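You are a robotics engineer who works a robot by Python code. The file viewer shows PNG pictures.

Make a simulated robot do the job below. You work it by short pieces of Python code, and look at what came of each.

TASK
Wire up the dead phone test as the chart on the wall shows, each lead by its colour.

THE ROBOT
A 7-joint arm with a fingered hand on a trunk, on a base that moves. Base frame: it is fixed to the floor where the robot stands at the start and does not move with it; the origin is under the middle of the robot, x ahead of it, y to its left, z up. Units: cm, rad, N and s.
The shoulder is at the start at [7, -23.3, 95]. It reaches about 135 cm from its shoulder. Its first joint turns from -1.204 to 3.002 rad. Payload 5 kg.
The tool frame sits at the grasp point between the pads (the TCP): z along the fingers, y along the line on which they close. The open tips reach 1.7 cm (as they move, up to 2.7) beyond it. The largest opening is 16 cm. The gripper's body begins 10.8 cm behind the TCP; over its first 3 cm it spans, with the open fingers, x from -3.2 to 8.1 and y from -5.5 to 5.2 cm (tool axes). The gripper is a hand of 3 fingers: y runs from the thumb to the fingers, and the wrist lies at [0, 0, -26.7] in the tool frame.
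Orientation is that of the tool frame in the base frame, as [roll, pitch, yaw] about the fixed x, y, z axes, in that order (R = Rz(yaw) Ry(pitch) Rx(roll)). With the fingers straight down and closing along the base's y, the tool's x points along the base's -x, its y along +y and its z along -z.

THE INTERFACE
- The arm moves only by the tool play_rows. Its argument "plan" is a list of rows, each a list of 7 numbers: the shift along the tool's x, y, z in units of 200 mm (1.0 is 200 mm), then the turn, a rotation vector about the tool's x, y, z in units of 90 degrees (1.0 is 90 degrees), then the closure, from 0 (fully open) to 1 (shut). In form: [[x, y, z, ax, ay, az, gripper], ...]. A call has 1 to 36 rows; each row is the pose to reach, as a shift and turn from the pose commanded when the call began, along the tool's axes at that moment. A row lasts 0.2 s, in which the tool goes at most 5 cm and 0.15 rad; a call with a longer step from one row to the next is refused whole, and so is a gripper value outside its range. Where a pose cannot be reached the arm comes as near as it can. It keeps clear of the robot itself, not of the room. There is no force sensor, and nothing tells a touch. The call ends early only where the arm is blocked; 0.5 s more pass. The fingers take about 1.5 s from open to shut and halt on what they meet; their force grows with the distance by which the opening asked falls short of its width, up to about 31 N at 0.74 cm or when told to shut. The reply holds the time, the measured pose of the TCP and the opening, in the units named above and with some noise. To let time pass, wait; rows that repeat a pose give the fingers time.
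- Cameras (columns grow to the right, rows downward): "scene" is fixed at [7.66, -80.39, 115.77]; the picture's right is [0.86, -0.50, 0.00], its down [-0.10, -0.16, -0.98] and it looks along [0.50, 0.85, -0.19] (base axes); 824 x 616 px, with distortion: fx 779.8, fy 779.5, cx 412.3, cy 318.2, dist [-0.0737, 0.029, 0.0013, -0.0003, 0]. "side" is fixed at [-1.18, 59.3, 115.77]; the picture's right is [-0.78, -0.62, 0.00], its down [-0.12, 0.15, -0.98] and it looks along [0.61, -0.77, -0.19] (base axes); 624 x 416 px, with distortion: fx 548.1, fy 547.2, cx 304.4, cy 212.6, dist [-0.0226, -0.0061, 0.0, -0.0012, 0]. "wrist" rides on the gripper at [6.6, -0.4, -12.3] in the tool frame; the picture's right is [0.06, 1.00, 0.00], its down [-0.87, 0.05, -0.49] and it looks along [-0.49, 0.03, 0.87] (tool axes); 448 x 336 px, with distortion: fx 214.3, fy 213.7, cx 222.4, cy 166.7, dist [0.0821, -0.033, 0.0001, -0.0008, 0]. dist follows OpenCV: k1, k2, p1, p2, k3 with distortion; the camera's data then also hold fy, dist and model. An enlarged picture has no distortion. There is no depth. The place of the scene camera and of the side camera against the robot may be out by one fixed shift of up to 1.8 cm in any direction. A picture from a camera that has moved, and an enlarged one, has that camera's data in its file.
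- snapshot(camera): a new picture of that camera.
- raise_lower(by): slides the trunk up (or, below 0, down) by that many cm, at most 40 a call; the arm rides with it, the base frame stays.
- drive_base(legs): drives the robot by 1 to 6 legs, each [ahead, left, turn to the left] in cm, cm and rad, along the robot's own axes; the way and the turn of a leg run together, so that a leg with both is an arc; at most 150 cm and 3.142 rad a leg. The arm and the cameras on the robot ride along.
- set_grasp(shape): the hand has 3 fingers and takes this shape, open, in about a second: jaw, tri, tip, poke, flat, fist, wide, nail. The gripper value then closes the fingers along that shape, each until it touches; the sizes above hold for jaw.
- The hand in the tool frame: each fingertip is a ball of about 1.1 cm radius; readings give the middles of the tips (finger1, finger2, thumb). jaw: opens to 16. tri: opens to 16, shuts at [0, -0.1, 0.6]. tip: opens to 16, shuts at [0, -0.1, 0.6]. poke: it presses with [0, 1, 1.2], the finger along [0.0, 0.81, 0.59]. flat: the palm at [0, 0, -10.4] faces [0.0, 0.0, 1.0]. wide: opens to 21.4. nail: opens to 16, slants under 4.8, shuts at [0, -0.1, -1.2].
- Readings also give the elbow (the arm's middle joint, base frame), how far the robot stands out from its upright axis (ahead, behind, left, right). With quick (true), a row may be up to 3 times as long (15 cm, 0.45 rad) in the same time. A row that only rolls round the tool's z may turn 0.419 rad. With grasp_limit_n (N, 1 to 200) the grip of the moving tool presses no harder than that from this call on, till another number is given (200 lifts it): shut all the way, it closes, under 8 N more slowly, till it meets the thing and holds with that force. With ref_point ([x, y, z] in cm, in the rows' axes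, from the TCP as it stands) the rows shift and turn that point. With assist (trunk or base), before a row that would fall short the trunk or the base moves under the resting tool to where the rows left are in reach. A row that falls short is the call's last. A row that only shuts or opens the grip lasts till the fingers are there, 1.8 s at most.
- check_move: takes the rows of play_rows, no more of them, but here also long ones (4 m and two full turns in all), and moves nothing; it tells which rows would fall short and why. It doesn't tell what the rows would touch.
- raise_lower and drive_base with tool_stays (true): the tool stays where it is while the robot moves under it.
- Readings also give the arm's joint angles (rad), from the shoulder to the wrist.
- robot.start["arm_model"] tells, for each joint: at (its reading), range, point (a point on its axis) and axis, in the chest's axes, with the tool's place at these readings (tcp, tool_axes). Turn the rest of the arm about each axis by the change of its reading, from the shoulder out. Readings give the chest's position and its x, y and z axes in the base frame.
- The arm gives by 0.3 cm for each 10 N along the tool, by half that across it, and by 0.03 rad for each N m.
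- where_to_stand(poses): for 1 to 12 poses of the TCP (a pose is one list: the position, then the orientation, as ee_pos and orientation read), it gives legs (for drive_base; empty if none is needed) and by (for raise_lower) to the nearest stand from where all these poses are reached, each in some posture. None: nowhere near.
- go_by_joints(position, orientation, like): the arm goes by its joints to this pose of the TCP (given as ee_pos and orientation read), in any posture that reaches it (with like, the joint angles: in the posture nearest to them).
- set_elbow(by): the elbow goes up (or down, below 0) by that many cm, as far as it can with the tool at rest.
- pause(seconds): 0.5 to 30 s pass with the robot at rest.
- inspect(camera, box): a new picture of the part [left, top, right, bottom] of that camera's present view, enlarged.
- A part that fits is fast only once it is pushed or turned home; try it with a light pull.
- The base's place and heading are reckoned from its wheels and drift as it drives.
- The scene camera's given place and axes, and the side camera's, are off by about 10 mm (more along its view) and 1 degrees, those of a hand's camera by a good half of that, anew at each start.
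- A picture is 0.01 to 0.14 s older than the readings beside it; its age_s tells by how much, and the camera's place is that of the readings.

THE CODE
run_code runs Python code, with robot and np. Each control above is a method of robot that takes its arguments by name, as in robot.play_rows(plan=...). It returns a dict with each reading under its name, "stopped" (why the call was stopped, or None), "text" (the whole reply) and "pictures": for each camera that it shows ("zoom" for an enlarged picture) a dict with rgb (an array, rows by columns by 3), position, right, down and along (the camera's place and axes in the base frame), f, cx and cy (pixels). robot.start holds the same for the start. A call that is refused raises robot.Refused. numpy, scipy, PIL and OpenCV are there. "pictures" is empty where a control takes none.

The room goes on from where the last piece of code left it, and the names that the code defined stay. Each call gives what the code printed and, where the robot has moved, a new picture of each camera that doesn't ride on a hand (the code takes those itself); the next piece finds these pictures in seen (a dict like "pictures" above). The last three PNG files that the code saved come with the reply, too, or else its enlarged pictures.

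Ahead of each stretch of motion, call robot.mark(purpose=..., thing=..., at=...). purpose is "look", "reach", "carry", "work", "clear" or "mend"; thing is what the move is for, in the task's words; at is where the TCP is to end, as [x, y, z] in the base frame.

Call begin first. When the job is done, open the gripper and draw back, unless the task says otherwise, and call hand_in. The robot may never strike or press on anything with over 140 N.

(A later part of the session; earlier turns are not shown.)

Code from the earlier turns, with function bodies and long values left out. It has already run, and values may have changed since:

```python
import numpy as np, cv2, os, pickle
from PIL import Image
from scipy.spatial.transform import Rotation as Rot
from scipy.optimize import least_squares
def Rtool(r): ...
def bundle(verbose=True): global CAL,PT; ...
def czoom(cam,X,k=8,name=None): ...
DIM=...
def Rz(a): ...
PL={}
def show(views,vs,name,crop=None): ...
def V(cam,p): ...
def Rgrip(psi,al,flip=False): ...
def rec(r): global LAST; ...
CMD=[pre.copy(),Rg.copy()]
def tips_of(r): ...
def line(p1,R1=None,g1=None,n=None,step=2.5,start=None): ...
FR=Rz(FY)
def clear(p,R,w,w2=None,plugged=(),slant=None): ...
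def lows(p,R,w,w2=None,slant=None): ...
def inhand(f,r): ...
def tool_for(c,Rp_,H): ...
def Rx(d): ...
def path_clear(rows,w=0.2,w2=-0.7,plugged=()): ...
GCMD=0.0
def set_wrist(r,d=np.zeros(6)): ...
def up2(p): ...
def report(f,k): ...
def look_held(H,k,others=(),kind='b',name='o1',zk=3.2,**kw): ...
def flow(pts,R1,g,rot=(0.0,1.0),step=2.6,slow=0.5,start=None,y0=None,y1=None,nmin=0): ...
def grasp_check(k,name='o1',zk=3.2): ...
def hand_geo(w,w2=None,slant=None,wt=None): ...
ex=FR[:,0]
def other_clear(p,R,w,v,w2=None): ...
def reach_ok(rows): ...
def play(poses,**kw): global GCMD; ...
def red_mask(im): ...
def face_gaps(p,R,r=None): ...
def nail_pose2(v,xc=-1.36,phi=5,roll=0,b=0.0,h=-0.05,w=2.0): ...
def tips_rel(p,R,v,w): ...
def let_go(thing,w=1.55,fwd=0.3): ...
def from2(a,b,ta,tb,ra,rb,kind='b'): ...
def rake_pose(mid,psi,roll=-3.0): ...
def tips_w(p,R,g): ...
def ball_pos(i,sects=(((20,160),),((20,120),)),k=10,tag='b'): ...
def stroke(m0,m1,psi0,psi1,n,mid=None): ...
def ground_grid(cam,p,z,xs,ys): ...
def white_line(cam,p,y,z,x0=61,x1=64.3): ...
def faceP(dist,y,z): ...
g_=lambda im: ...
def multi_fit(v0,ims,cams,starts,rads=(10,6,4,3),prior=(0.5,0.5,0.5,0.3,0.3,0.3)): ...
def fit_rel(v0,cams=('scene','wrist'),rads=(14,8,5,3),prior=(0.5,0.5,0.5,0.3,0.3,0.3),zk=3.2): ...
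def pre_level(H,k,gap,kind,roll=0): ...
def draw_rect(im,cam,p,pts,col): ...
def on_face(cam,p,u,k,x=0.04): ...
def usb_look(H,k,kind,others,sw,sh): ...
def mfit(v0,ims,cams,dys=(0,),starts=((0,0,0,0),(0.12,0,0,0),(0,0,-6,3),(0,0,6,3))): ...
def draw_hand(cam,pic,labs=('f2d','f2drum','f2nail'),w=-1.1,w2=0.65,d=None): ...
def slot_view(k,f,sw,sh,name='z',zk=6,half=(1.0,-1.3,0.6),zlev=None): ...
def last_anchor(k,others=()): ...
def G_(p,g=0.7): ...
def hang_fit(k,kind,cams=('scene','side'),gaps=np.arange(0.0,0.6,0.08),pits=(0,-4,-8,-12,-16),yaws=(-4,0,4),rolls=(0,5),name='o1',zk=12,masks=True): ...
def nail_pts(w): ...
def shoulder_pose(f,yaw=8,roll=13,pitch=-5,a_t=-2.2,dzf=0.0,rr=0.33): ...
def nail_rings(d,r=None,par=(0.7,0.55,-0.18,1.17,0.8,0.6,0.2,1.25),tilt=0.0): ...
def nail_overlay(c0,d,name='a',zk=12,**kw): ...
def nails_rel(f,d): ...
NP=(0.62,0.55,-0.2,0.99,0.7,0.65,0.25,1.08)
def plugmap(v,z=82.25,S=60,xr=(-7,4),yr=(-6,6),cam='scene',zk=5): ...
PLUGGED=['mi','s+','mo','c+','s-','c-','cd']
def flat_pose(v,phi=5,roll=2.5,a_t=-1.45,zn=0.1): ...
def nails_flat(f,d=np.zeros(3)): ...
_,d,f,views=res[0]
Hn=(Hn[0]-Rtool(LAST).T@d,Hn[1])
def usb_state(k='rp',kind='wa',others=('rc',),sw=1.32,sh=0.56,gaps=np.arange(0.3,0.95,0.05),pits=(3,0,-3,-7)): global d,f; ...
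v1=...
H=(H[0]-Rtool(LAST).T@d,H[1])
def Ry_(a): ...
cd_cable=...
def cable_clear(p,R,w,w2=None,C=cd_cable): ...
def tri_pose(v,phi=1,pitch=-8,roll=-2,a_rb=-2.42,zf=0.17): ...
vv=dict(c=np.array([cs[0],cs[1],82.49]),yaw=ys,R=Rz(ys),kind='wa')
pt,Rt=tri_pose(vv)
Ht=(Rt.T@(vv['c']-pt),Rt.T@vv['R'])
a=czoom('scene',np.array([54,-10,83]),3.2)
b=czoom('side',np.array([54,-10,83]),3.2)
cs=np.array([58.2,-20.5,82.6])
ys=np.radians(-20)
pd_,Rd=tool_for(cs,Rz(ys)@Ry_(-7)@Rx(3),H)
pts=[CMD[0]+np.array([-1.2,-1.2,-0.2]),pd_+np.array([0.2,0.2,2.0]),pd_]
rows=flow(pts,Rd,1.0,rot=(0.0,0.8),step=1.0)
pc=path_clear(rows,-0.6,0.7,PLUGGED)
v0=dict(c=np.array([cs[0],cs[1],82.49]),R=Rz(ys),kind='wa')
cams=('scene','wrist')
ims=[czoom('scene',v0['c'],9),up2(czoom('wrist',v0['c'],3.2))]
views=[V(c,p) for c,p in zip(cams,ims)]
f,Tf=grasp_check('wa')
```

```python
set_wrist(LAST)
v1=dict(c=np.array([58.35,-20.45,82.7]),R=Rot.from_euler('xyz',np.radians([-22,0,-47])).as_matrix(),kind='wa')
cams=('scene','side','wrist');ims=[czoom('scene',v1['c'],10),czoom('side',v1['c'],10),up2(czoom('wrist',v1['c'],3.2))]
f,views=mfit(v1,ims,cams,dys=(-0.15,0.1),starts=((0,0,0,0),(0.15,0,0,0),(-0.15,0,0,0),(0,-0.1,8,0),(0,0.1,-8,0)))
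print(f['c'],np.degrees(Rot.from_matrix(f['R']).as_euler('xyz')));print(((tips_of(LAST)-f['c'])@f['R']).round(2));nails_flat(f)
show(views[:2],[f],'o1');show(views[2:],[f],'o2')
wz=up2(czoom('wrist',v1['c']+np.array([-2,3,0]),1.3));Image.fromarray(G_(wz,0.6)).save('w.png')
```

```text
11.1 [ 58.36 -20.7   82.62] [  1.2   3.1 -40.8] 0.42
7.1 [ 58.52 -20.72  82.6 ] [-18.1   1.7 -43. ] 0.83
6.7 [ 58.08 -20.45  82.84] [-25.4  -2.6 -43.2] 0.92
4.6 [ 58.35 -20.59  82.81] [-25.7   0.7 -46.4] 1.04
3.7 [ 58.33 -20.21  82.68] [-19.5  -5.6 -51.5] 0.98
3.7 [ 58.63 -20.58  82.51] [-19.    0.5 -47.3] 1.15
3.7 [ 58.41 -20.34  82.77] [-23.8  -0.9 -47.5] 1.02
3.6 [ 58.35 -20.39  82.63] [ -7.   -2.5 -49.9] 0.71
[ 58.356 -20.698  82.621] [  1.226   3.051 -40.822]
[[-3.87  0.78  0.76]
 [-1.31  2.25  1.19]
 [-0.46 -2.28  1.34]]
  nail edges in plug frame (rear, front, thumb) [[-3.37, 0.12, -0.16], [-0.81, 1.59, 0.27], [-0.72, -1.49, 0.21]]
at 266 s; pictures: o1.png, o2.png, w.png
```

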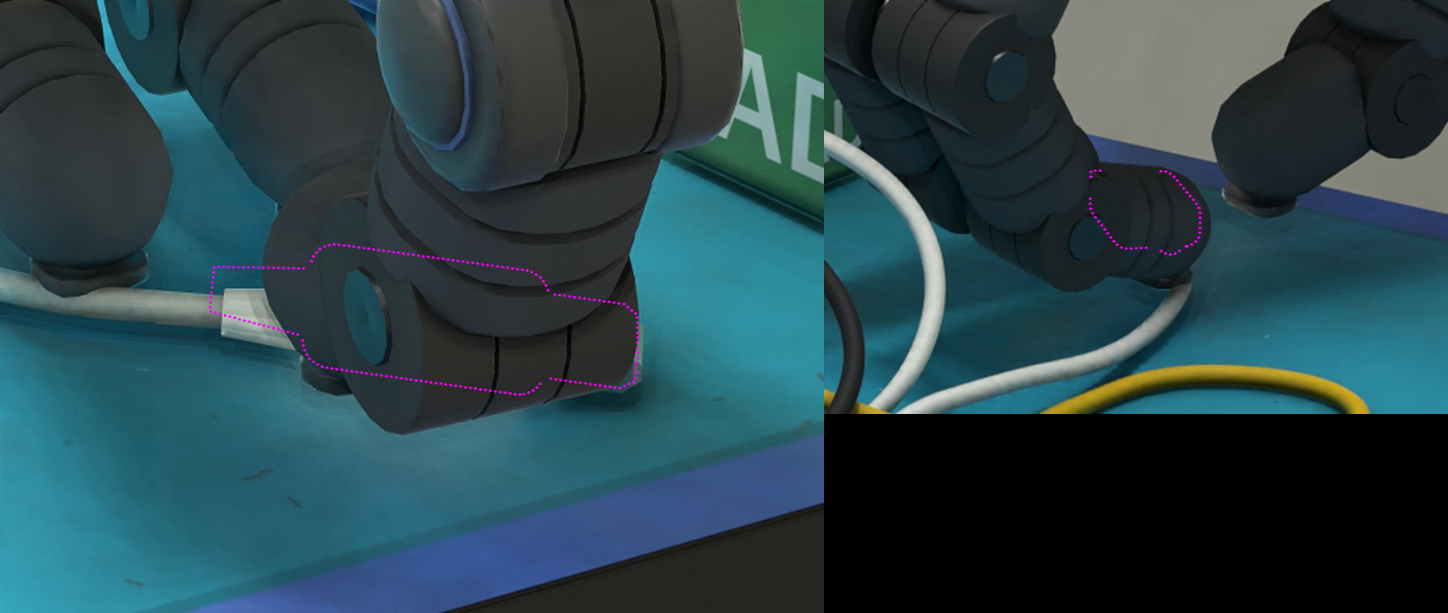

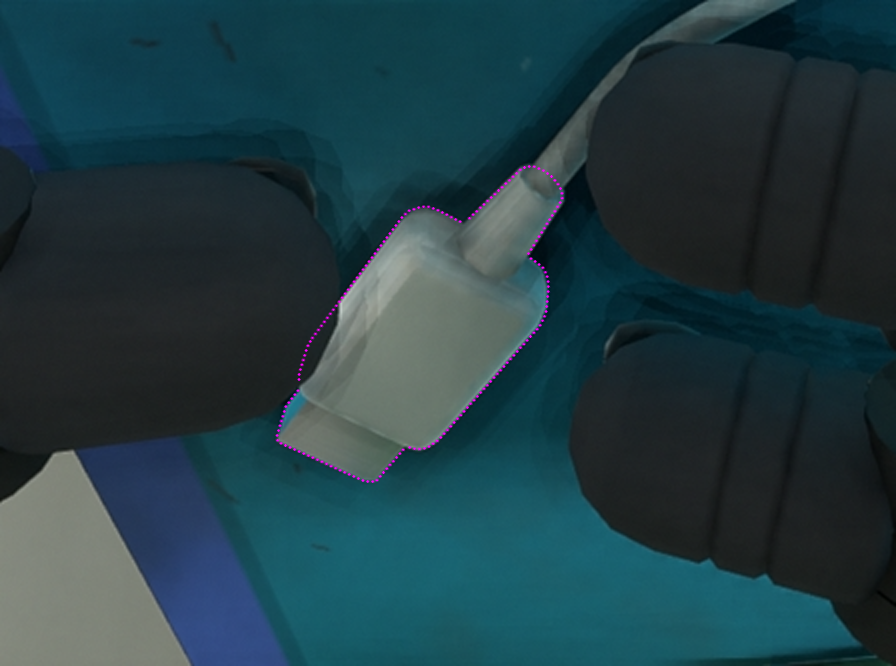

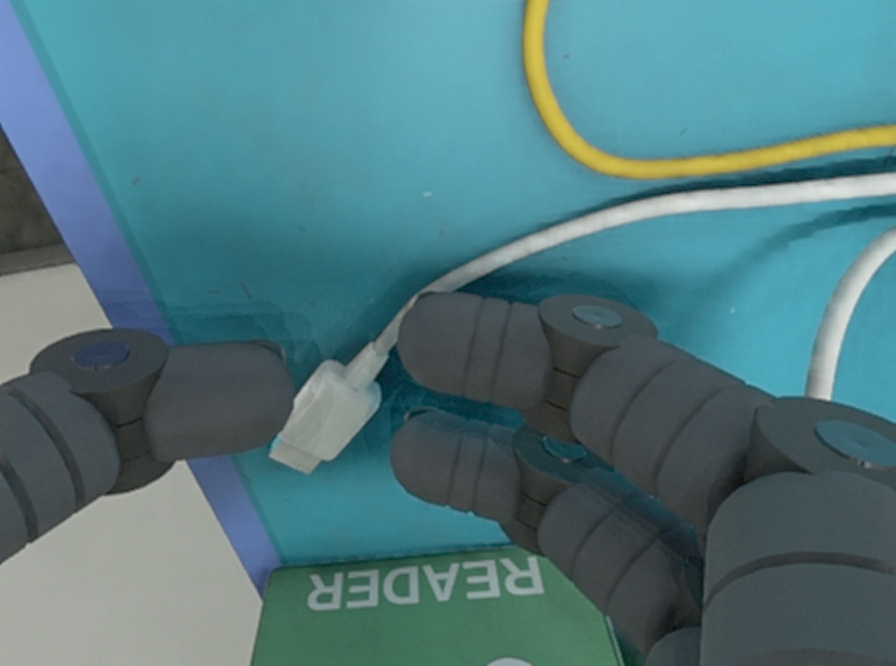

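```python
yw=np.radians(-41);PL['wa']=dict(c=np.array([58.45,-20.7,82.49]),R=Rz(yw),yaw=yw,kind='wa')
f,Tf=grasp_check('wa');print(f['c'],np.degrees(f['yaw']));PL['wa'].update(c=f['c'],R=Rz(f['yaw']),yaw=f['yaw'])
for phi in (1,6,10,14):
    pt,Rt=tri_pose(PL['wa'],phi=phi)
    print(phi,pt,clear(pt,Rt,2.1,2.1,PLUGGED),face_gaps(pt,Rt)[:3],other_clear(pt,Rt,2.1,PL['wa']))
```

```text
seen from wrist: shift [ 0.032 -0.011  0.   ] dyaw -0.7 med 0.86
  shut tips in plug frame [[-3.79, 0.38, 1.08], [-1.18, 1.84, 1.39], [-0.76, -2.02, 1.48]] open [[-3.94, 0.65, 1.11], [-1.38, 2.15, 1.44], [-0.46, -2.37, 1.45]]
[ 58.467 -20.729  82.49 ] -41.74283841383762
  w 1.01 {'front nail': [0.71, 0.84, 0.17], 'thumb nail': [-0.77, -0.84, 0.12], 'rear nail': [-2.27, 0.34, -0.11], 'rear ball': [-2.42, 1.12, 0.83], 'front ball': [0.56, 1.62, 1.13]}
1 [ 57.877 -20.26   82.382] {'table': (-0.09, 'f1nail'), 'reader': (0.22, 'f2drum'), 'plug cd': (0.61, 'f1drum')} [('f2drum', (0.23, [-20.6, 1.5])), ('f2p', (0.69, [-20.7, 1.4])), ('f2m', (0.76, [-20.7, 1.4]))] {'body': (0.54, 'td'), 'relief': (0.9, 'f1d'), 'cable': (1.03, 'f1d'), 'pin': (1.24, 'f2nail')}
  w 0.89 {'front nail': [0.72, 0.84, 0.17], 'thumb nail': [-0.62, -0.84, 0.11], 'rear nail': [-2.21, 0.08, -0.11], 'rear ball': [-2.42, 0.85, 0.83], 'front ball': [0.5, 1.61, 1.13]}
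6 [ 57.902 -20.366  82.38 ] {'table': (-0.1, 'f1nail'), 'reader': (0.62, 'f2drum'), 'plug cd': (0.58, 'f1drum')} [('f2drum', (0.63, [-20.1, 1.5])), ('f2p', (1.08, [-20.3, 1.4])), ('f2m', (1.15, [-20.3, 1.4]))] {'body': (0.58, 'f2d'), 'relief': (0.71, 'f1d'), 'cable': (0.83, 'f1d'), 'pin': (1.26, 'f2nail')}
  w 0.79 {'front nail': [0.71, 0.84, 0.17], 'thumb nail': [-0.52, -0.84, 0.11], 'rear nail': [-2.15, -0.12, -0.11], 'rear ball': [-2.42, 0.63, 0.83], 'front ball': [0.44, 1.59, 1.13]}
10 [ 57.91  -20.44   82.378] {'table': (-0.1, 'f1nail'), 'reader': (0.99, 'f2drum'), 'plug cd': (0.87, 'f1p')} [('f2drum', (1.0, [-19.8, 1.5])), ('f2p', (1.43, [-20.1, 1.4])), ('f2m', (1.5, [-20.1, 1.4]))] {'body': (0.6, 'f2d'), 'relief': (0.55, 'f1d'), 'cable': (0.66, 'f1d'), 'pin': (1.27, 'f2nail')}
  w 0.71 {'front nail': [0.69, 0.84, 0.17], 'thumb nail': [-0.44, -0.84, 0.11], 'rear nail': [-2.1, -0.32, -0.11], 'rear ball': [-2.42, 0.41, 0.83], 'front ball': [0.37, 1.57, 1.13]}
14 [ 57.907 -20.503  82.377] {'table': (-0.1, 'f1nail'), 'reader': (1.4, 'f2drum'), 'plug cd': (1.0, 'f1p')} [('f2drum', (1.41, [-19.5, 1.5])), ('f2p', (1.81, [-19.9, 1.4])), ('f2m', (1.88, [-19.9, 1.4]))] {'body': (0.6, 'f2d'), 'relief': (0.39, 'f1d'), 'cable': (0.48, 'f1d'), 'pin': (1.28, 'f2nail')}
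at 266 s; pictures: o1.png
```

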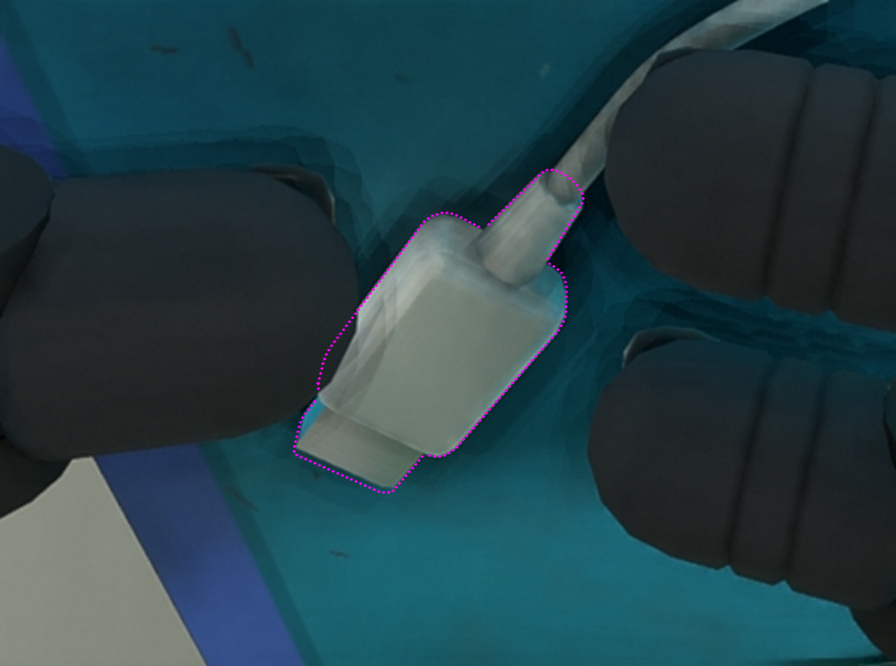

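```python
v=PL['wa'];vv=dict(v);vv['yaw']=v['yaw']+np.radians(9);vv['R']=Rz(vv['yaw'])
pt,Rt=tri_pose(vv,phi=0,a_rb=-2.45);print(pt,clear(pt,Rt,2.1,2.1,PLUGGED),other_clear(pt,Rt,2.1,v),cable_clear(pt,Rt,2.1))
p=pt-np.array([0.0,0.13,-0.08])
rows=flow([(CMD[0]+p)/2+np.array([0,0,0.5]),p],Rt,GCMD,rot=(0,0.85),step=0.5)
print(len(rows),path_clear(rows,2.1,2.1,PLUGGED),[other_clear(a,b,2.1,v)['body'] for a,b,g in rows])
robot.mark(purpose='reach',thing='white lead, large plug',at=pt.tolist())
r=play(rows,grasp_limit_n=6)
f,Tf=grasp_check('wa');nails_flat(f);print(np.degrees(f['yaw']),Rtool(LAST).T@(f['c']-np.array(LAST['ee_pos'])),'wanted',Rt.T@(v['c']-pt))
nail_overlay(v['c']-v['R'][:,0]*0.8,np.zeros(3),zk=11,par=NP)
```

```text
w 1.03 {'front nail': [0.67, 0.84, 0.17], 'thumb nail': [-0.84, -0.84, 0.12], 'rear nail': [-2.32, 0.39, -0.11], 'rear ball': [-2.45, 1.18, 0.83], 'front ball': [0.54, 1.62, 1.13]}
[ 57.775 -20.32   82.382] {'table': (-0.09, 'f1nail'), 'reader': (1.02, 'f2drum'), 'plug cd': (0.79, 'f1p')} {'body': (0.58, 'f2d'), 'relief': (0.61, 'f1d'), 'cable': (0.69, 'f1d'), 'pin': (1.26, 'f2nail')} (0.81, 'f1drum')
4 ({'table': (-0.01, 'f1nail'), 'plug cd': (0.94, 'f1p'), 'reader': (1.03, 'f2drum')}, np.float64(0.31233274860356575), np.float64(0.12316532801512561)) [(0.46, 'f2nail'), (0.51, 'f2nail'), (0.51, 'f2nail'), (0.52, 'f2nail')]
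t 267.0 stopped None pos [57.94, -20.26, 82.42] ori [-3.109, 0.139, 2.571] w 2.07
  tips [[1.54, 2.05, -1.22], [-1.48, 2.11, -1.21], [-0.09, -2.29, -1.24]] 
  q [1.18, 0.686, -1.838, 1.951, -1.265, -0.602, 1.827] elbow [48.72, -56.02, 133.24] trunk [-91.0, 3.0] base [0.36, -0.04, -0.003]
  err [ 0.165  0.19  -0.042] rot err [ 0.002 -0.001  0.001]
  seen from wrist: shift [0.06 0.05 0.  ] dyaw -0.3 med 1.56
  shut tips in plug frame [[-2.67, 1.43, 0.8], [0.26, 1.91, 1.22], [-0.66, -1.86, 1.28]] open [[-2.77, 1.73, 0.86], [0.18, 2.28, 1.26], [-0.49, -2.29, 1.24]]
  nail edges in plug frame (rear, front, thumb) [[-2.51, 0.98, -0.1], [0.43, 1.53, 0.31], [-0.48, -1.41, 0.15]]
-42.026609054122254 [-0.767 -0.069  0.039] wanted [-0.811  0.03   0.004]
at 267 s; pictures: scene, side, o1.png, a.png, aw.png
```

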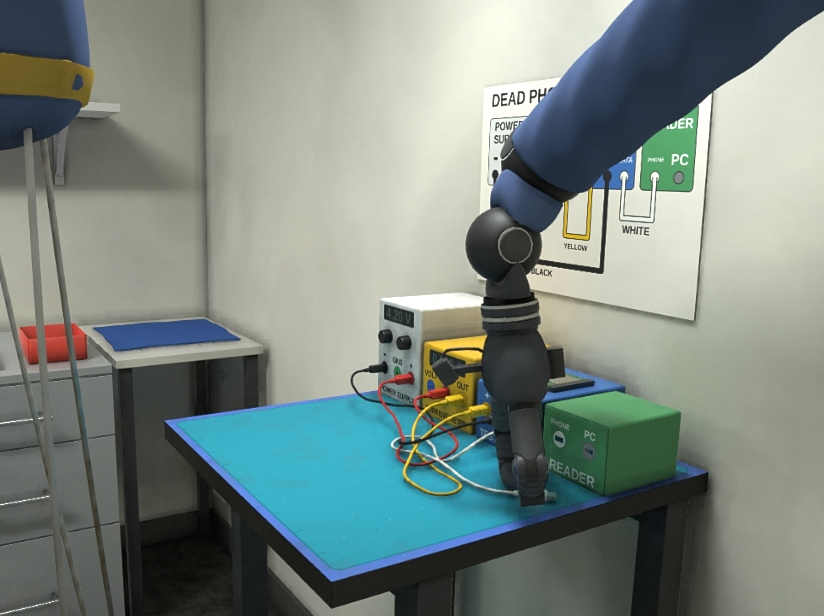

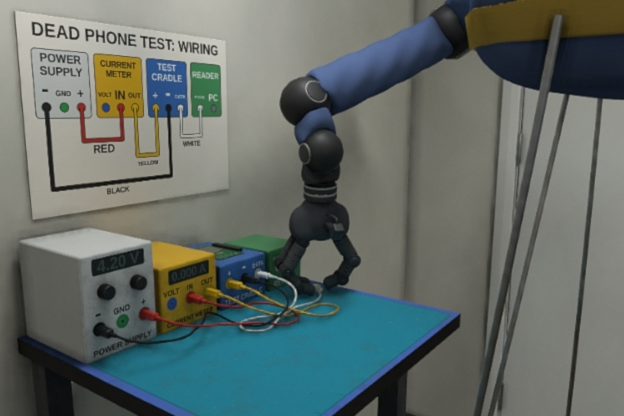

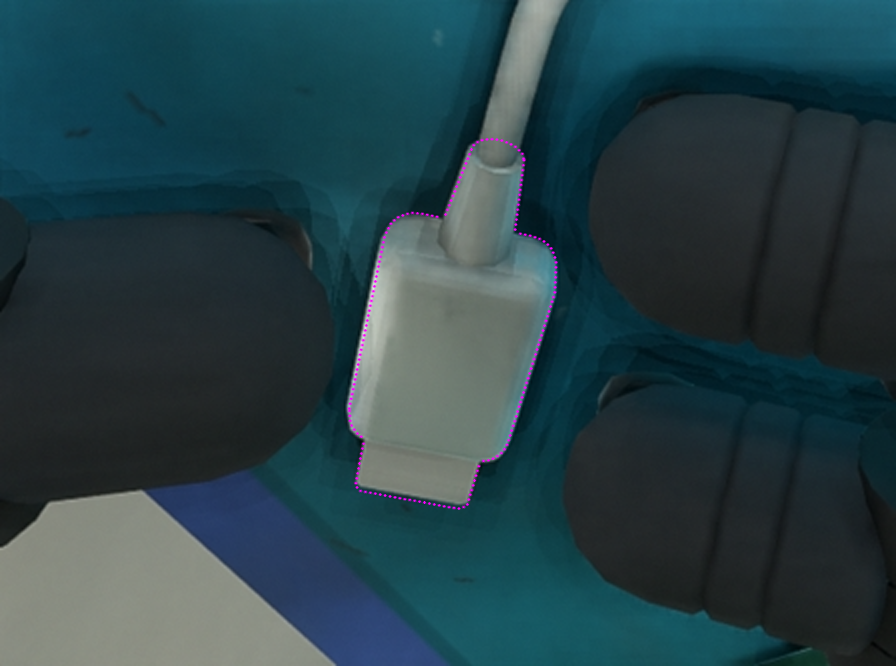

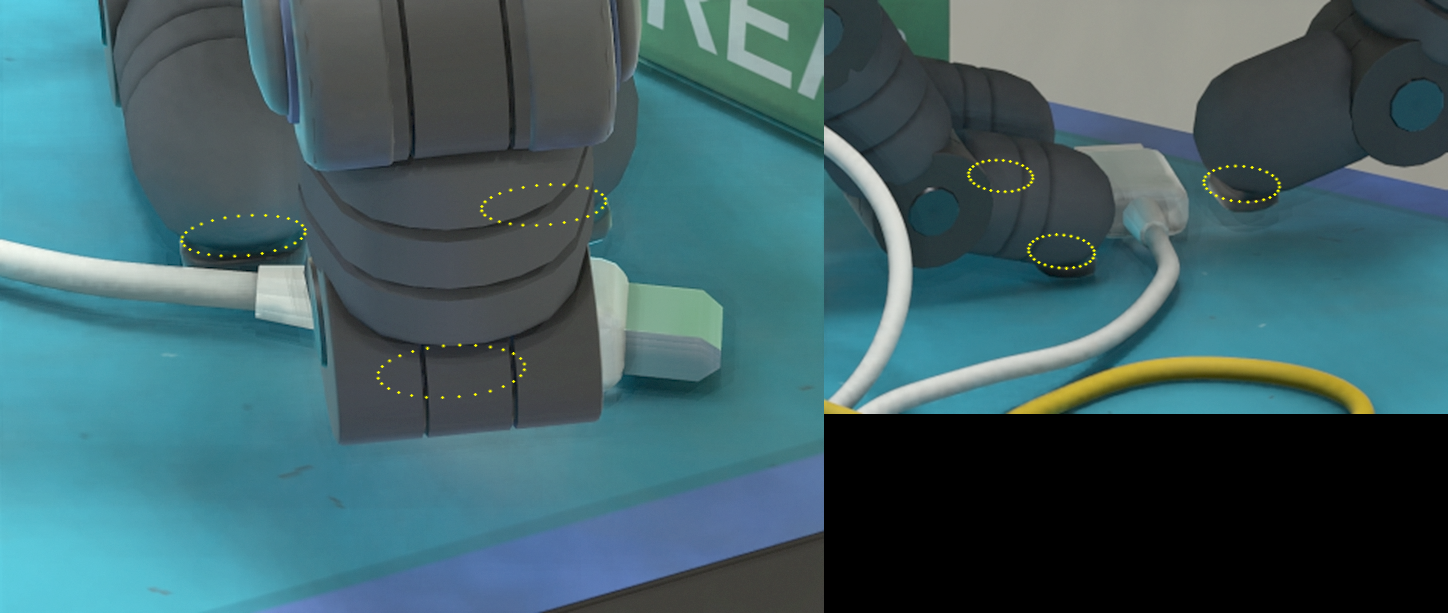

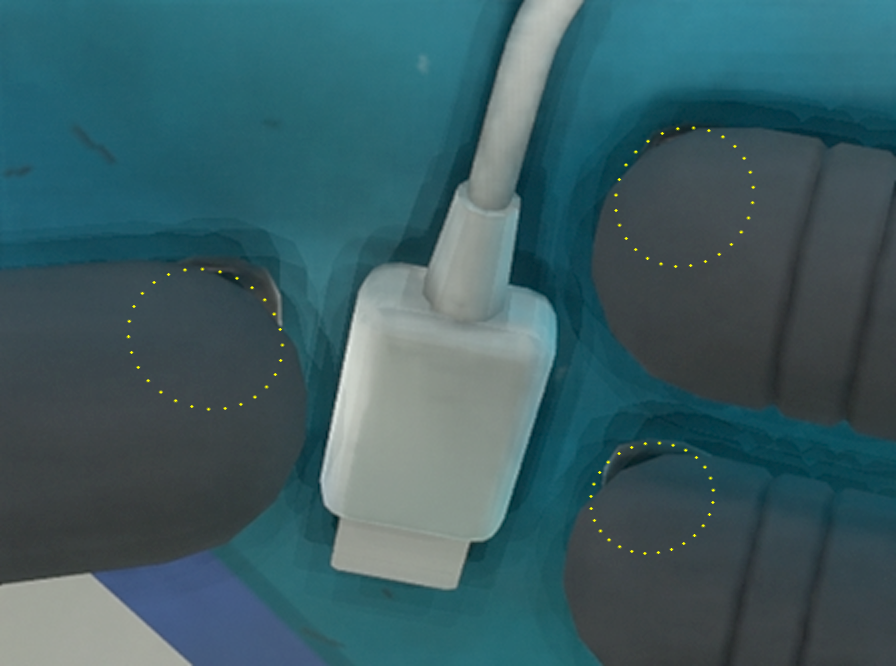

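```python
PL['wa'].update(c=f['c'],R=Rz(f['yaw']),yaw=f['yaw'])
p=CMD[0]+np.array([-0.03,0.0,0.05])
r=play([(p,CMD[1],1.0)],grasp_limit_n=7)
def held_fit(v0,dys=(-0.15,0.1),starts=((0,0,0,0),(0.15,0,0,0),(-0.15,0,0,0),(0,-0.1,6,0),(0,0,-6,0)),yaws=(0,)):
    """fit with the reading's noise as a free shift of the hand camera"""
    global d,f,Hn
    cams=('scene','side','wrist');set_wrist(LAST);ims=[czoom('scene',v0['c'],10),czoom('side',v0['c'],10),up2(czoom('wrist',v0['c'],3.2))]
    import io,contextlib
    d=0.6*(CMD[0]+np.array([0.02,0.1,-0.1])-np.array(LAST['ee_pos']));set_wrist(LAST,np.r_[d,0,0,0]);best=None
    with contextlib.redirect_stdout(io.StringIO()):
        for yw in yaws:
            v=dict(v0,R=Rz(np.radians(yw))@v0['R']);g,views=mfit(v,ims,cams,dys=dys,starts=starts)
            if best is None or g['score']>best['score']: best=g
    f=best;Hn=inhand(f,LAST);Hn=(Hn[0]-Rtool(LAST).T@d,Hn[1])
    print('score %.1f'%f['score'],f['c'],np.degrees(Rot.from_matrix(f['R']).as_euler('xyz')),'in hand',Hn[0]);print('  balls',((tips_of(LAST)+d-f['c'])@f['R']).round(2).tolist());nails_flat(f,d)
    show(views[:2],[f],'o1');show(views[2:],[f],'o2')
held_fit(dict(c=PL['wa']['c'],R=PL['wa']['R'],kind='wa'),yaws=(3,9))
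```

```text
t 268.1 stopped None pos [57.89, -20.17, 82.34] ori [-3.11, 0.14, 2.574] w 0.74
  tips [[1.46, 1.18, -1.21], [-1.49, 1.52, -1.15], [-0.02, -1.65, -1.29]] 
  q [1.178, 0.688, -1.838, 1.953, -1.265, -0.602, 1.827] elbow [48.72, -56.02, 133.24] trunk [-91.0, 3.0] base [0.36, -0.04, -0.003]
  err [ 0.145  0.28  -0.172] rot err [ 0.003 -0.002  0.004]
score 10.1 [ 58.545 -20.856  82.358] [ -1.057  -3.338 -38.735] in hand [-0.913 -0.09   0.157]
  balls [[-2.6, 1.01, 1.15], [0.29, 1.66, 1.34], [-0.84, -1.65, 1.38]]
  nail edges in plug frame (rear, front, thumb) [[-2.44, 0.27, 0.17], [0.45, 0.92, 0.36], [-0.85, -0.75, 0.3]]
at 268 s; pictures: scene, side, o1.png, o2.png
```

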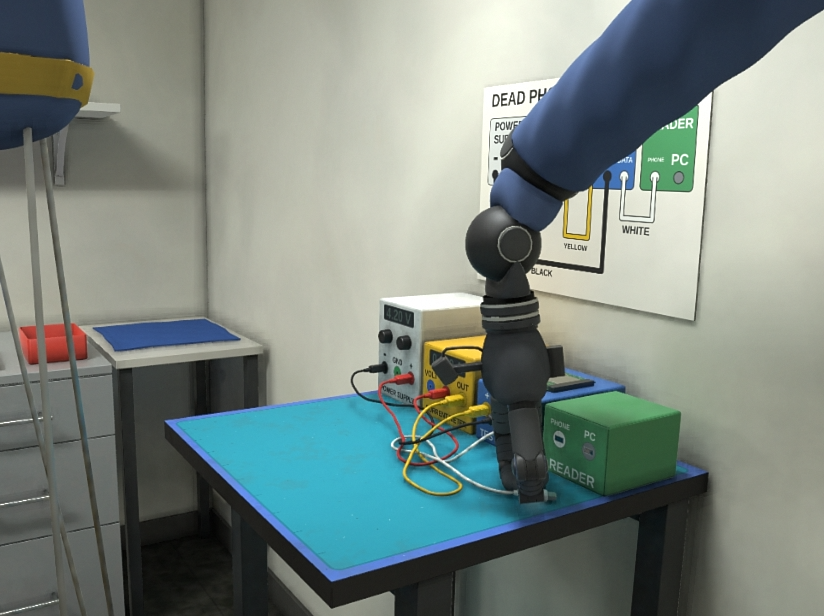

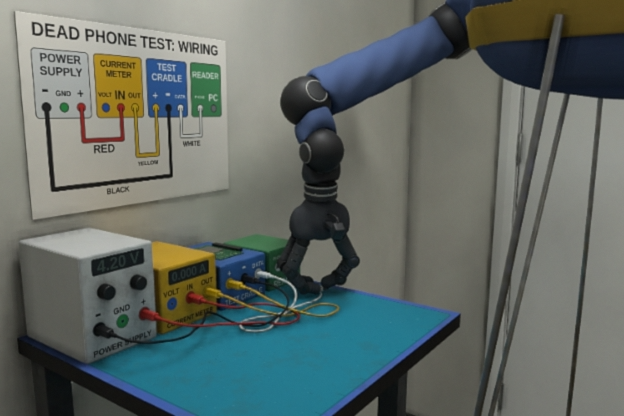

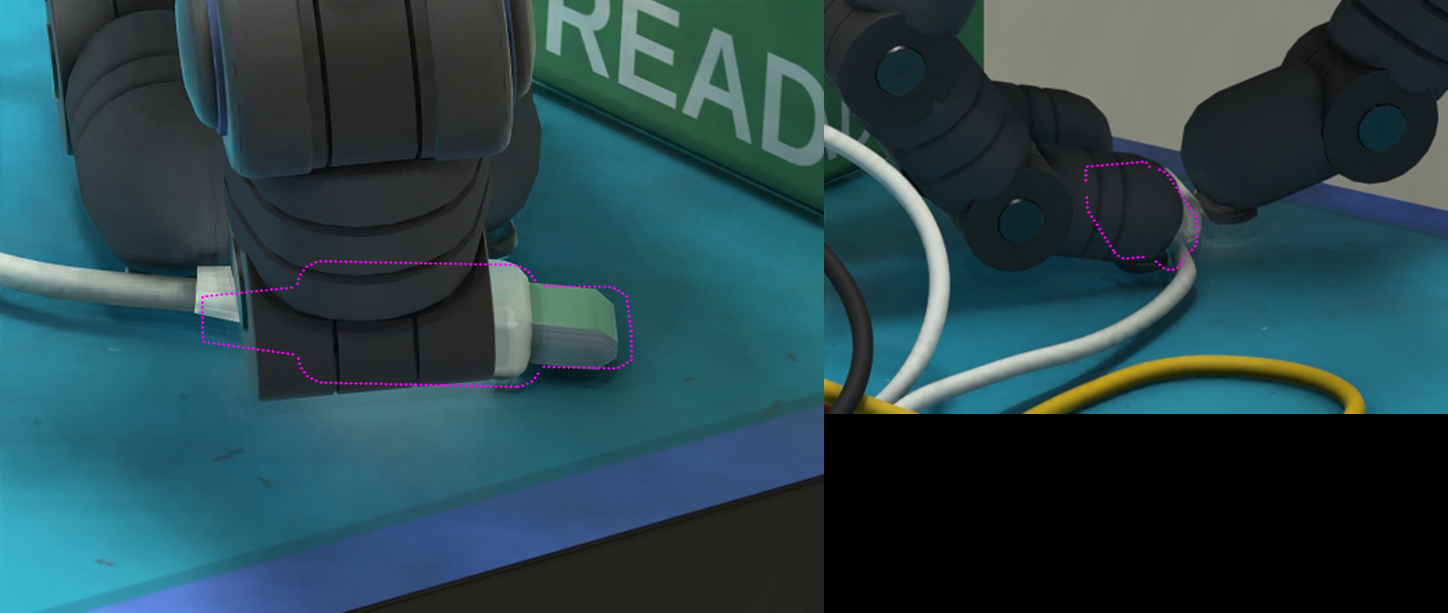

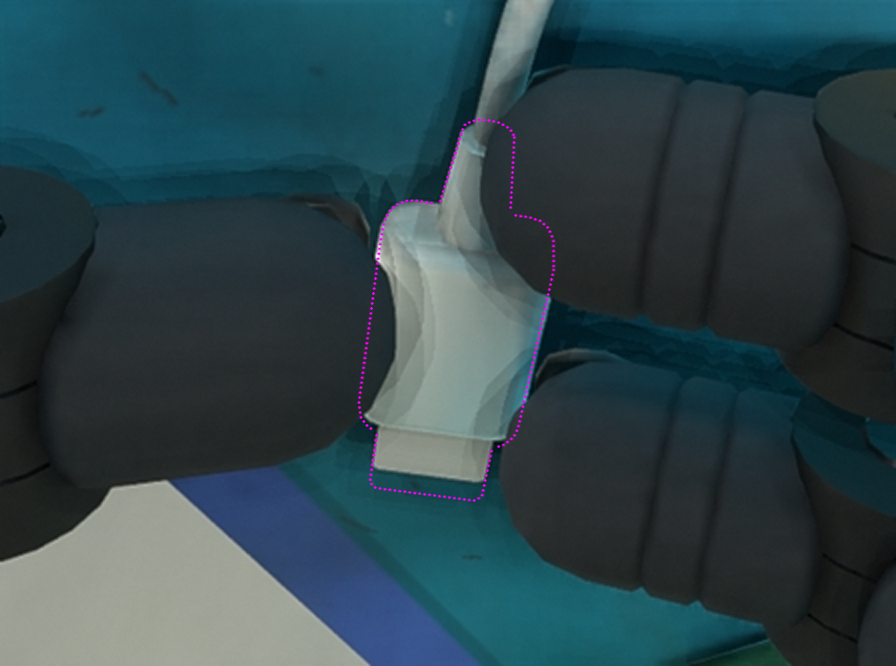

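```python
p=CMD[0]+np.array([-0.15,0,1.5])
robot.mark(purpose='carry',thing='white lead, large plug',at=p.tolist())
r=play(line(p,n=3),grasp_limit_n=8)
v0=dict(c=np.array([58.3,-20.75,84.0]),R=Rot.from_euler('xyz',np.radians([-2,2,-38])).as_matrix(),kind='wa')
held_fit(v0,dys=(-0.1,0.1),starts=((0,0,0,0),(0.15,0,0,0),(-0.15,0,0,0),(0,-0.15,0,4),(0,-0.15,6,0),(0,0,-6,4),(0,-0.15,0,-4)),yaws=(0,4))
```

```text
t 269.1 stopped None pos [57.63, -20.24, 84.02] ori [-3.11, 0.141, 2.574] w 0.6
  tips [[1.5, 1.06, -1.26], [-1.49, 1.52, -1.15], [-0.02, -1.65, -1.29]] 
  q [1.246, 0.679, -1.906, 1.986, -1.244, -0.576, 1.869] elbow [50.19, -55.96, 135.81] trunk [-91.0, 3.0] base [0.36, -0.04, -0.003]
  err [0.035 0.21  0.008] rot err [ 0.002 -0.003  0.004]
score 12.5 [ 58.266 -20.748  84.002] [ -1.807   1.108 -37.148] in hand [-0.781 -0.024  0.064]
  balls [[-2.54, 0.9, 0.94], [0.39, 1.58, 1.31], [-0.84, -1.69, 1.22]]
  nail edges in plug frame (rear, front, thumb) [[-2.32, 0.16, -0.04], [0.6, 0.84, 0.34], [-0.74, -0.78, 0.15]]
at 269 s; pictures: scene, side, o1.png, o2.png
```

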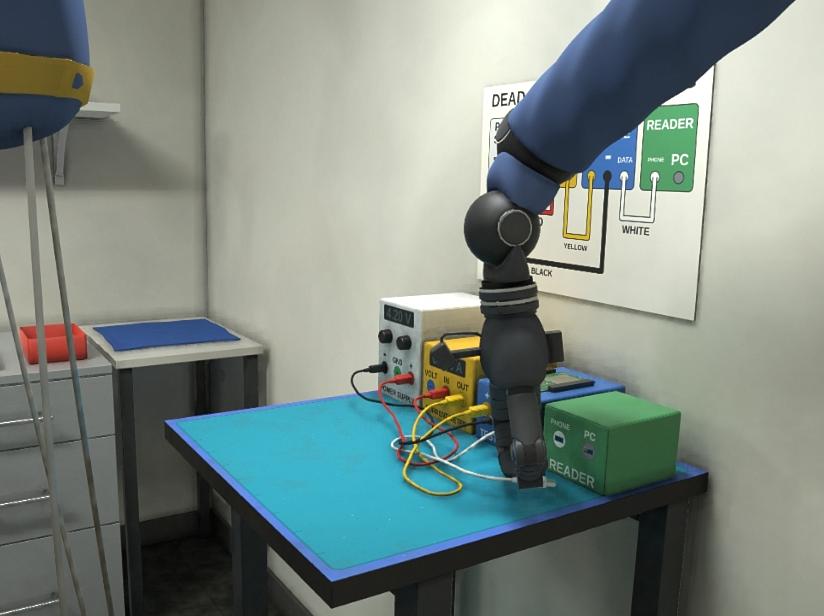

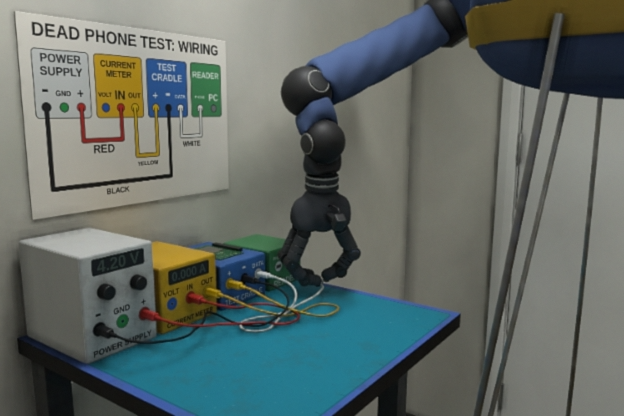

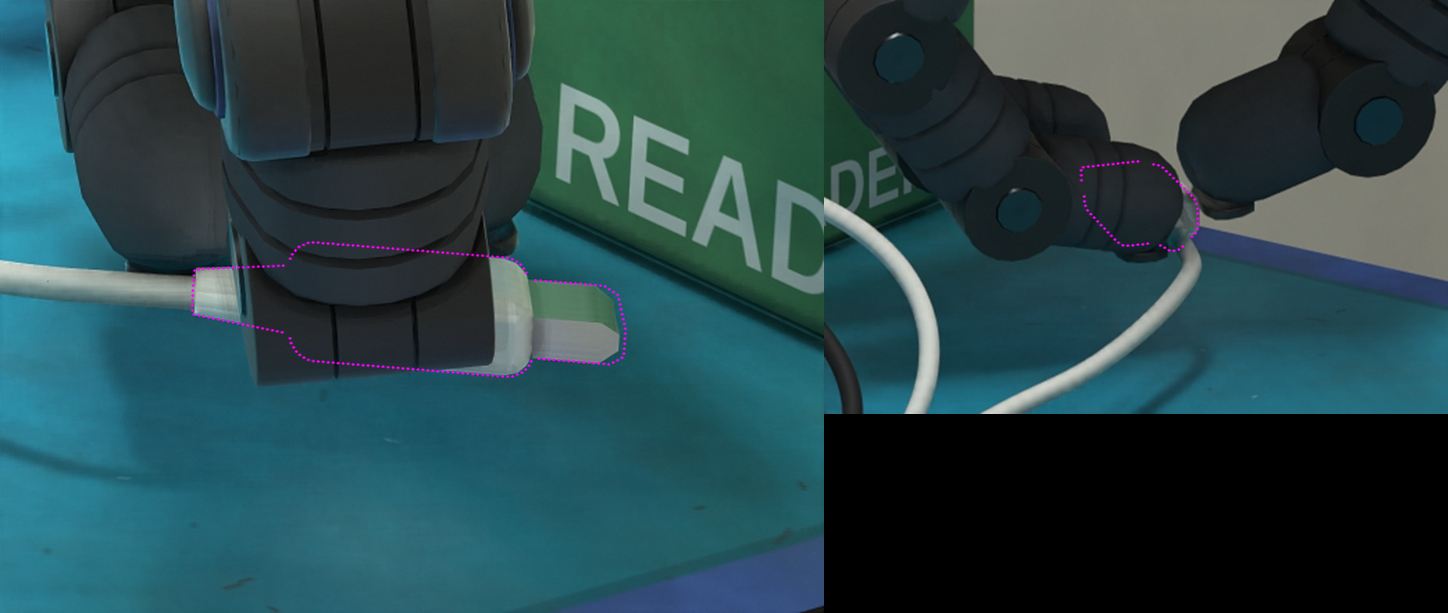

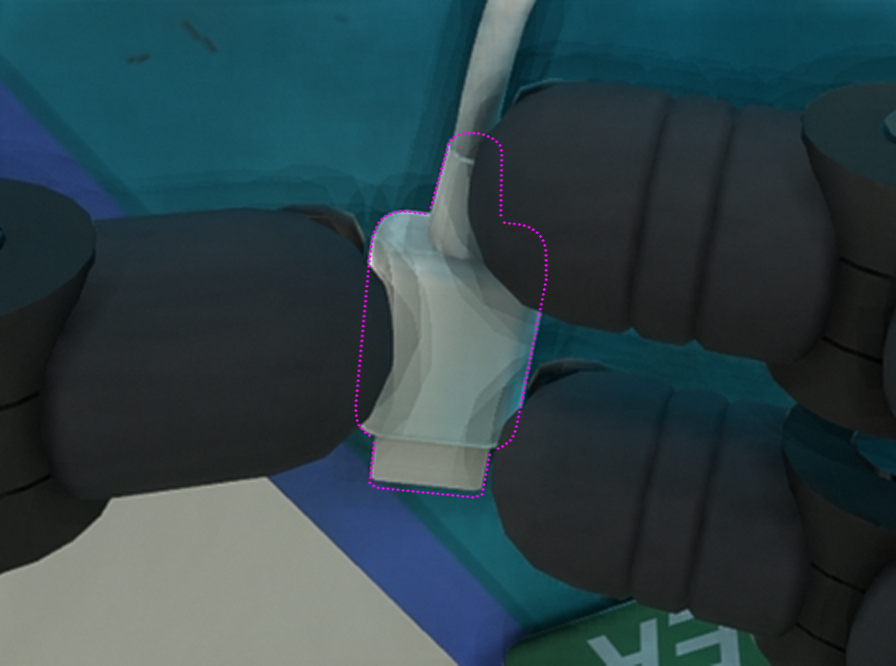

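```python
H=Hn
cd_cable=PT['cd']+np.array([[-3.6,0,-0.05],[-4.6,0,-0.15],[-5.6,0.05,-0.4],[-6.6,0.2,-0.85],[-7.5,0.4,-1.5],[-8.4,0.8,-2.3],[-9.1,1.5,-3.2]])@FR.T
p1,R1=pre_level(H,'rp',0.4,'wa');p1=p1+np.array([0,-0.1,0.08]);print(p1,np.degrees(Rot.from_matrix(R1).as_euler('xyz')))
pts=[CMD[0]+np.array([0.1,0.1,1.9]),p1-ex*2.2+np.array([0,-0.9,0.25]),p1-ex*1.2+np.array([0,0,0.05]),p1]
rows=flow(pts,R1,1.0,rot=(0.05,0.8),step=1.1)
pc=path_clear(rows,0,0.9,PLUGGED);cc=min(cable_clear(p,R,0,0.9,cd_cable) for p,R,g in rows);ok=reach_ok(rows);print(len(rows),pc,cc,ok)
assert ok and all(v_[0]>0.4 for v_ in pc[0].values()) and cc[0]>0.4
robot.mark(purpose='carry',thing='white lead, large plug',at=p1.tolist())
r=play(rows,grasp_limit_n=8)
f=usb_look(H,'rp','wa',['rc'],1.32,0.56);nails_flat(f,look_held.d[:3])
im=slot_view('rp',f,1.32,0.56,half=(1.1,-1.5,0.5),zk=6)
```

```text
[ 61.328 -17.304  86.526] [-179.924    9.324 -173.543]
9 ({'plug cd': (0.88, 'f2m'), 'cradle': (1.29, 'f2drum'), 'reader': (1.26, 'f2d')}, np.float64(1.0169851804336123), np.float64(0.1217215101547976)) (1.62, 'f2drum') True
t 271.2 stopped None pos [61.39, -17.14, 86.36] ori [3.138, 0.161, -3.026] w 0.62
  tips [[1.5, 1.06, -1.26], [-1.49, 1.52, -1.15], [-0.02, -1.65, -1.29]] 
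  q [1.292, 0.707, -1.908, 1.991, -1.087, -0.55, 1.084] elbow [49.84, -57.21, 138.53] trunk [-91.0, 3.0] base [0.36, -0.04, -0.003]
  err [ 0.062  0.164 -0.166] rot err [0.005 0.002 0.004]
  wrist anchored on 1 by [-0.017 -0.046 -0.026  0.     0.    -0.   ] cost 0.24
tip rel socket [-0.417  0.032 -0.063] rpy [-0.37  -0.126  0.458] med 0.37014912196832483 142
  moved from prediction [-0.062 -0.006  0.045] [-0.639 -0.247  0.246]
[[-2.47  0.9   0.91]
 [ 0.46  1.57  1.28]
 [-0.78 -1.7   1.15]]
  nail edges in plug frame (rear, front, thumb) [[-2.26, 0.17, -0.07], [0.67, 0.84, 0.3], [-0.68, -0.78, 0.1]]
at 271 s; pictures: scene, side, o1.png, s.png, z.png
```

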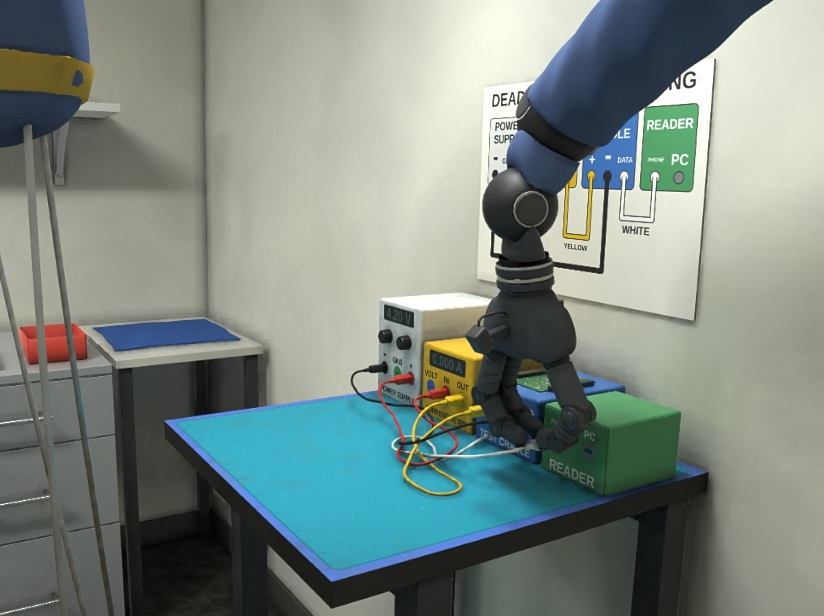

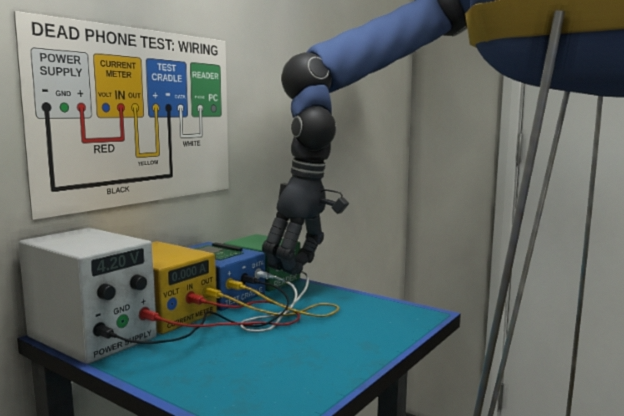

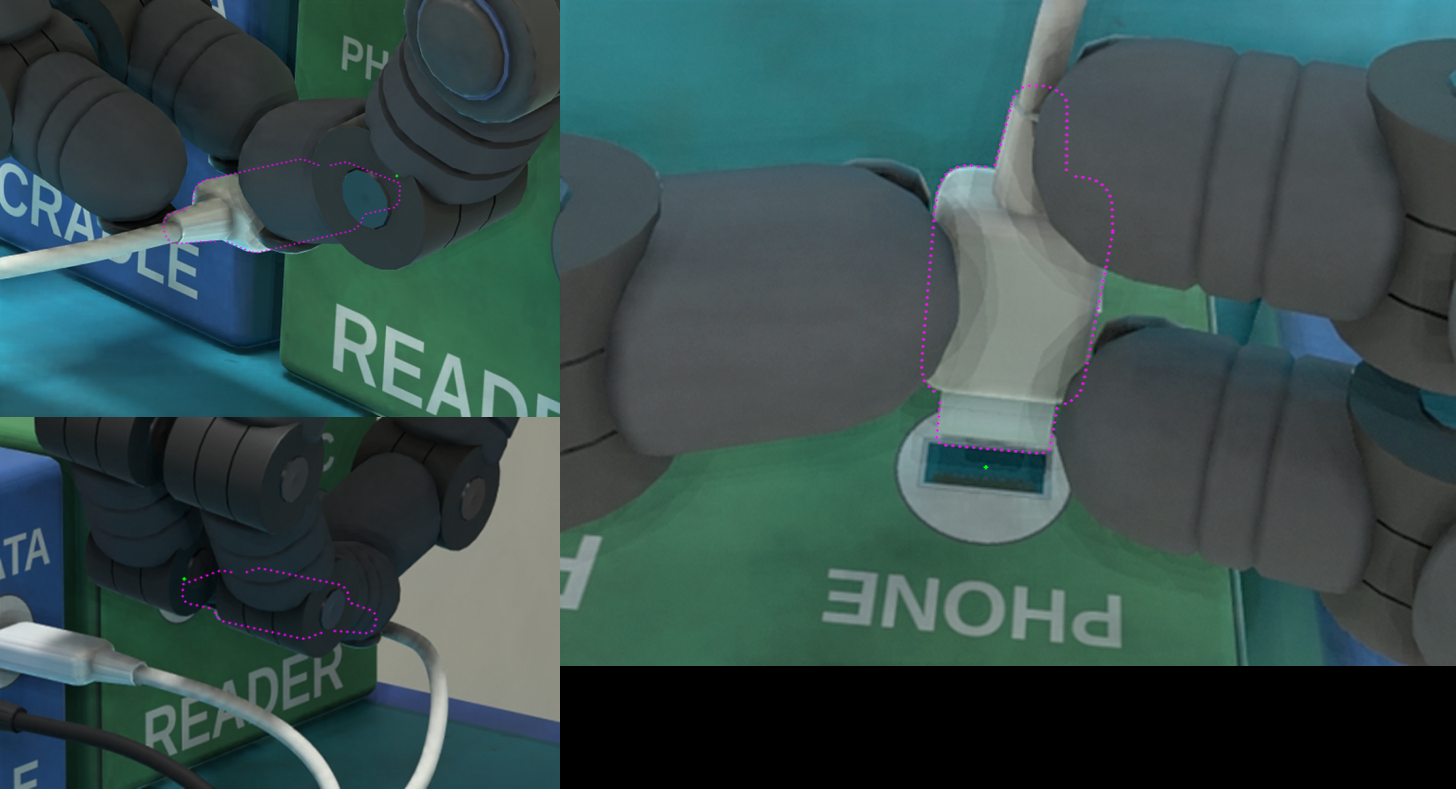

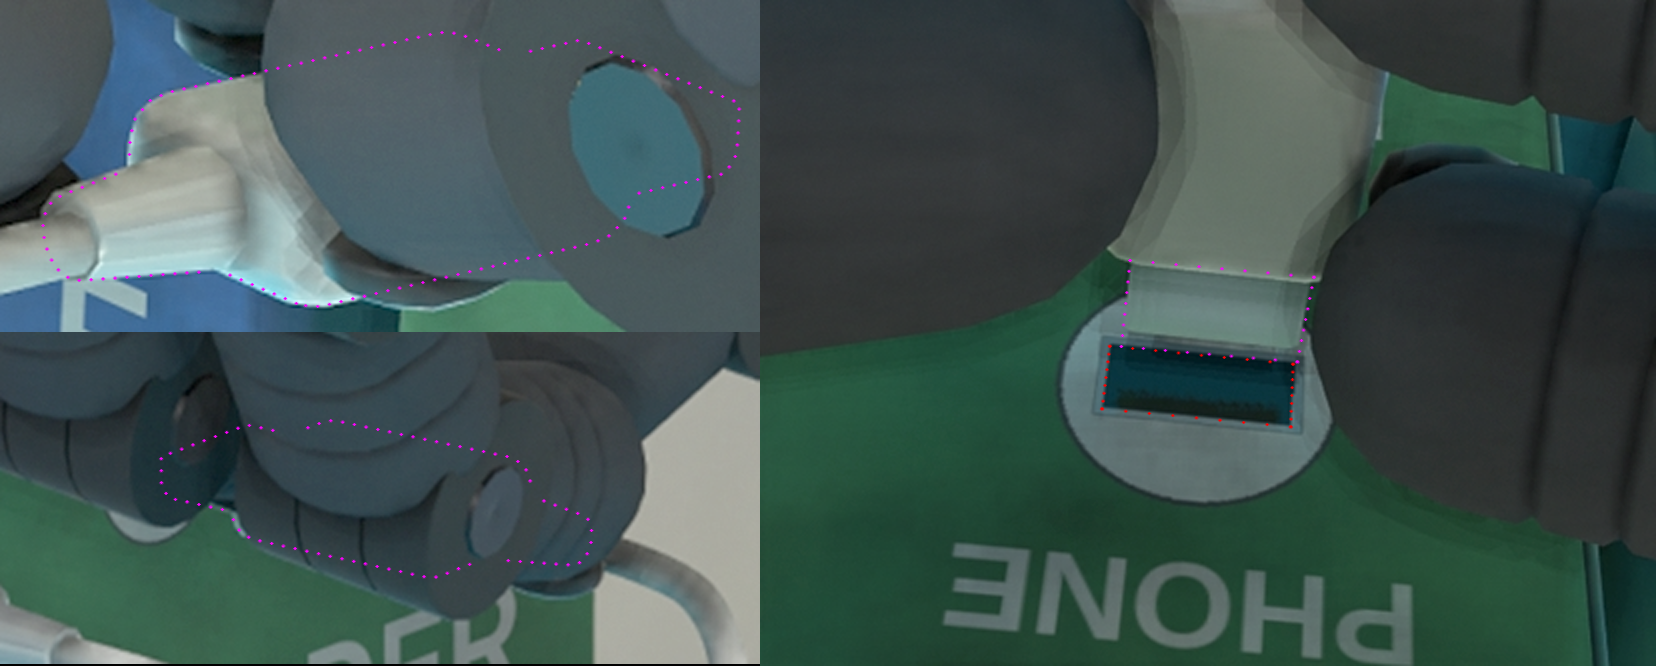

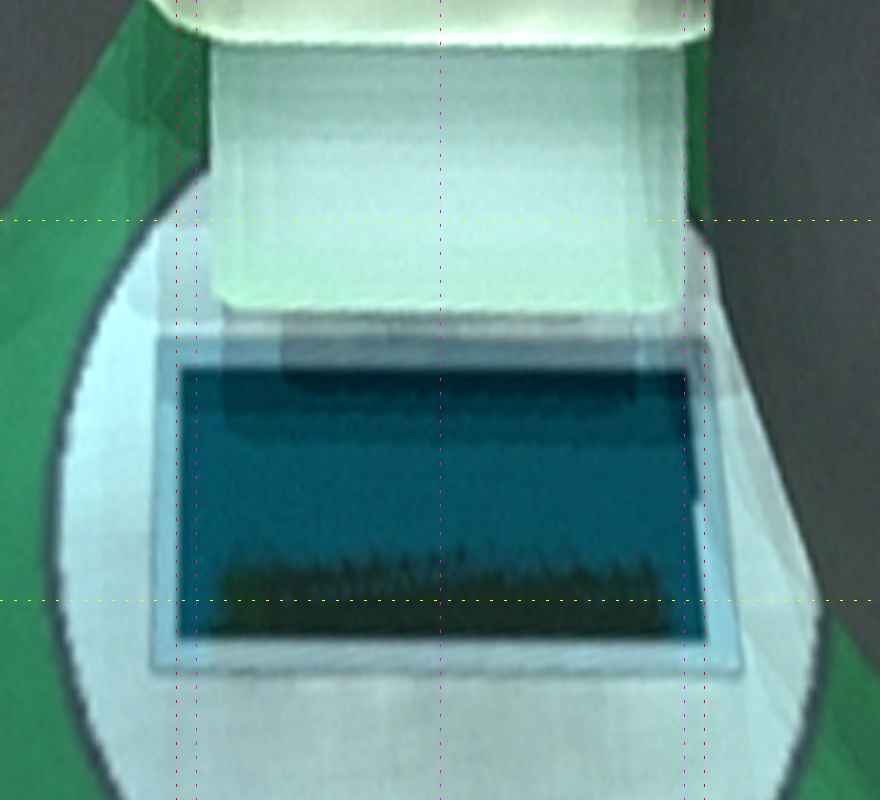

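```python
H=inhand(f,LAST);H=(H[0]-Rtool(LAST).T@look_held.d[:3],H[1])
rows=[(CMD[0]+FR@np.array(v_),CMD[1],1.0) for v_ in((0.15,-0.01,0.07),(0.37,-0.01,0.09),(0.54,-0.01,0.09))]
robot.mark(purpose='work',thing='white lead, large plug into reader PHONE',at=rows[-1][0].tolist())
r=play(rows,grasp_limit_n=8)
f=usb_look(H,'rp','wa',['rc'],1.32,0.56);nails_flat(f,look_held.d[:3])
im=slot_view('rp',f,1.32,0.56,half=(1.1,-1.5,0.5),zk=6)
```

```text
t 272.1 stopped None pos [61.87, -17.13, 86.58] ori [3.138, 0.163, -3.028] w 0.62
  tips [[1.5, 1.06, -1.26], [-1.49, 1.52, -1.15], [-0.02, -1.65, -1.29]] 
  q [1.293, 0.707, -1.904, 1.984, -1.087, -0.545, 1.082] elbow [49.82, -57.05, 138.52] trunk [-91.0, 3.0] base [0.36, -0.04, -0.003]
  err [ 0.002  0.165 -0.036] rot err [0.005 0.    0.002]
  wrist anchored on 1 by [-0.066 -0.063 -0.083 -0.     0.    -0.   ] cost 1.21
tip rel socket [ 0.075  0.02  -0.075] rpy [0.121 1.545 0.901] med 0.4748794475112845 167
  moved from prediction [ 0.063 -0.004 -0.111] [0.476 1.785 0.562]
[[-2.55  0.94  0.94]
 [ 0.37  1.58  1.39]
 [-0.9  -1.67  1.25]]
  nail edges in plug frame (rear, front, thumb) [[-2.32, 0.2, -0.04], [0.6, 0.84, 0.42], [-0.75, -0.76, 0.19]]
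at 272 s; pictures: scene, side, o1.png, s.png, z.png
```

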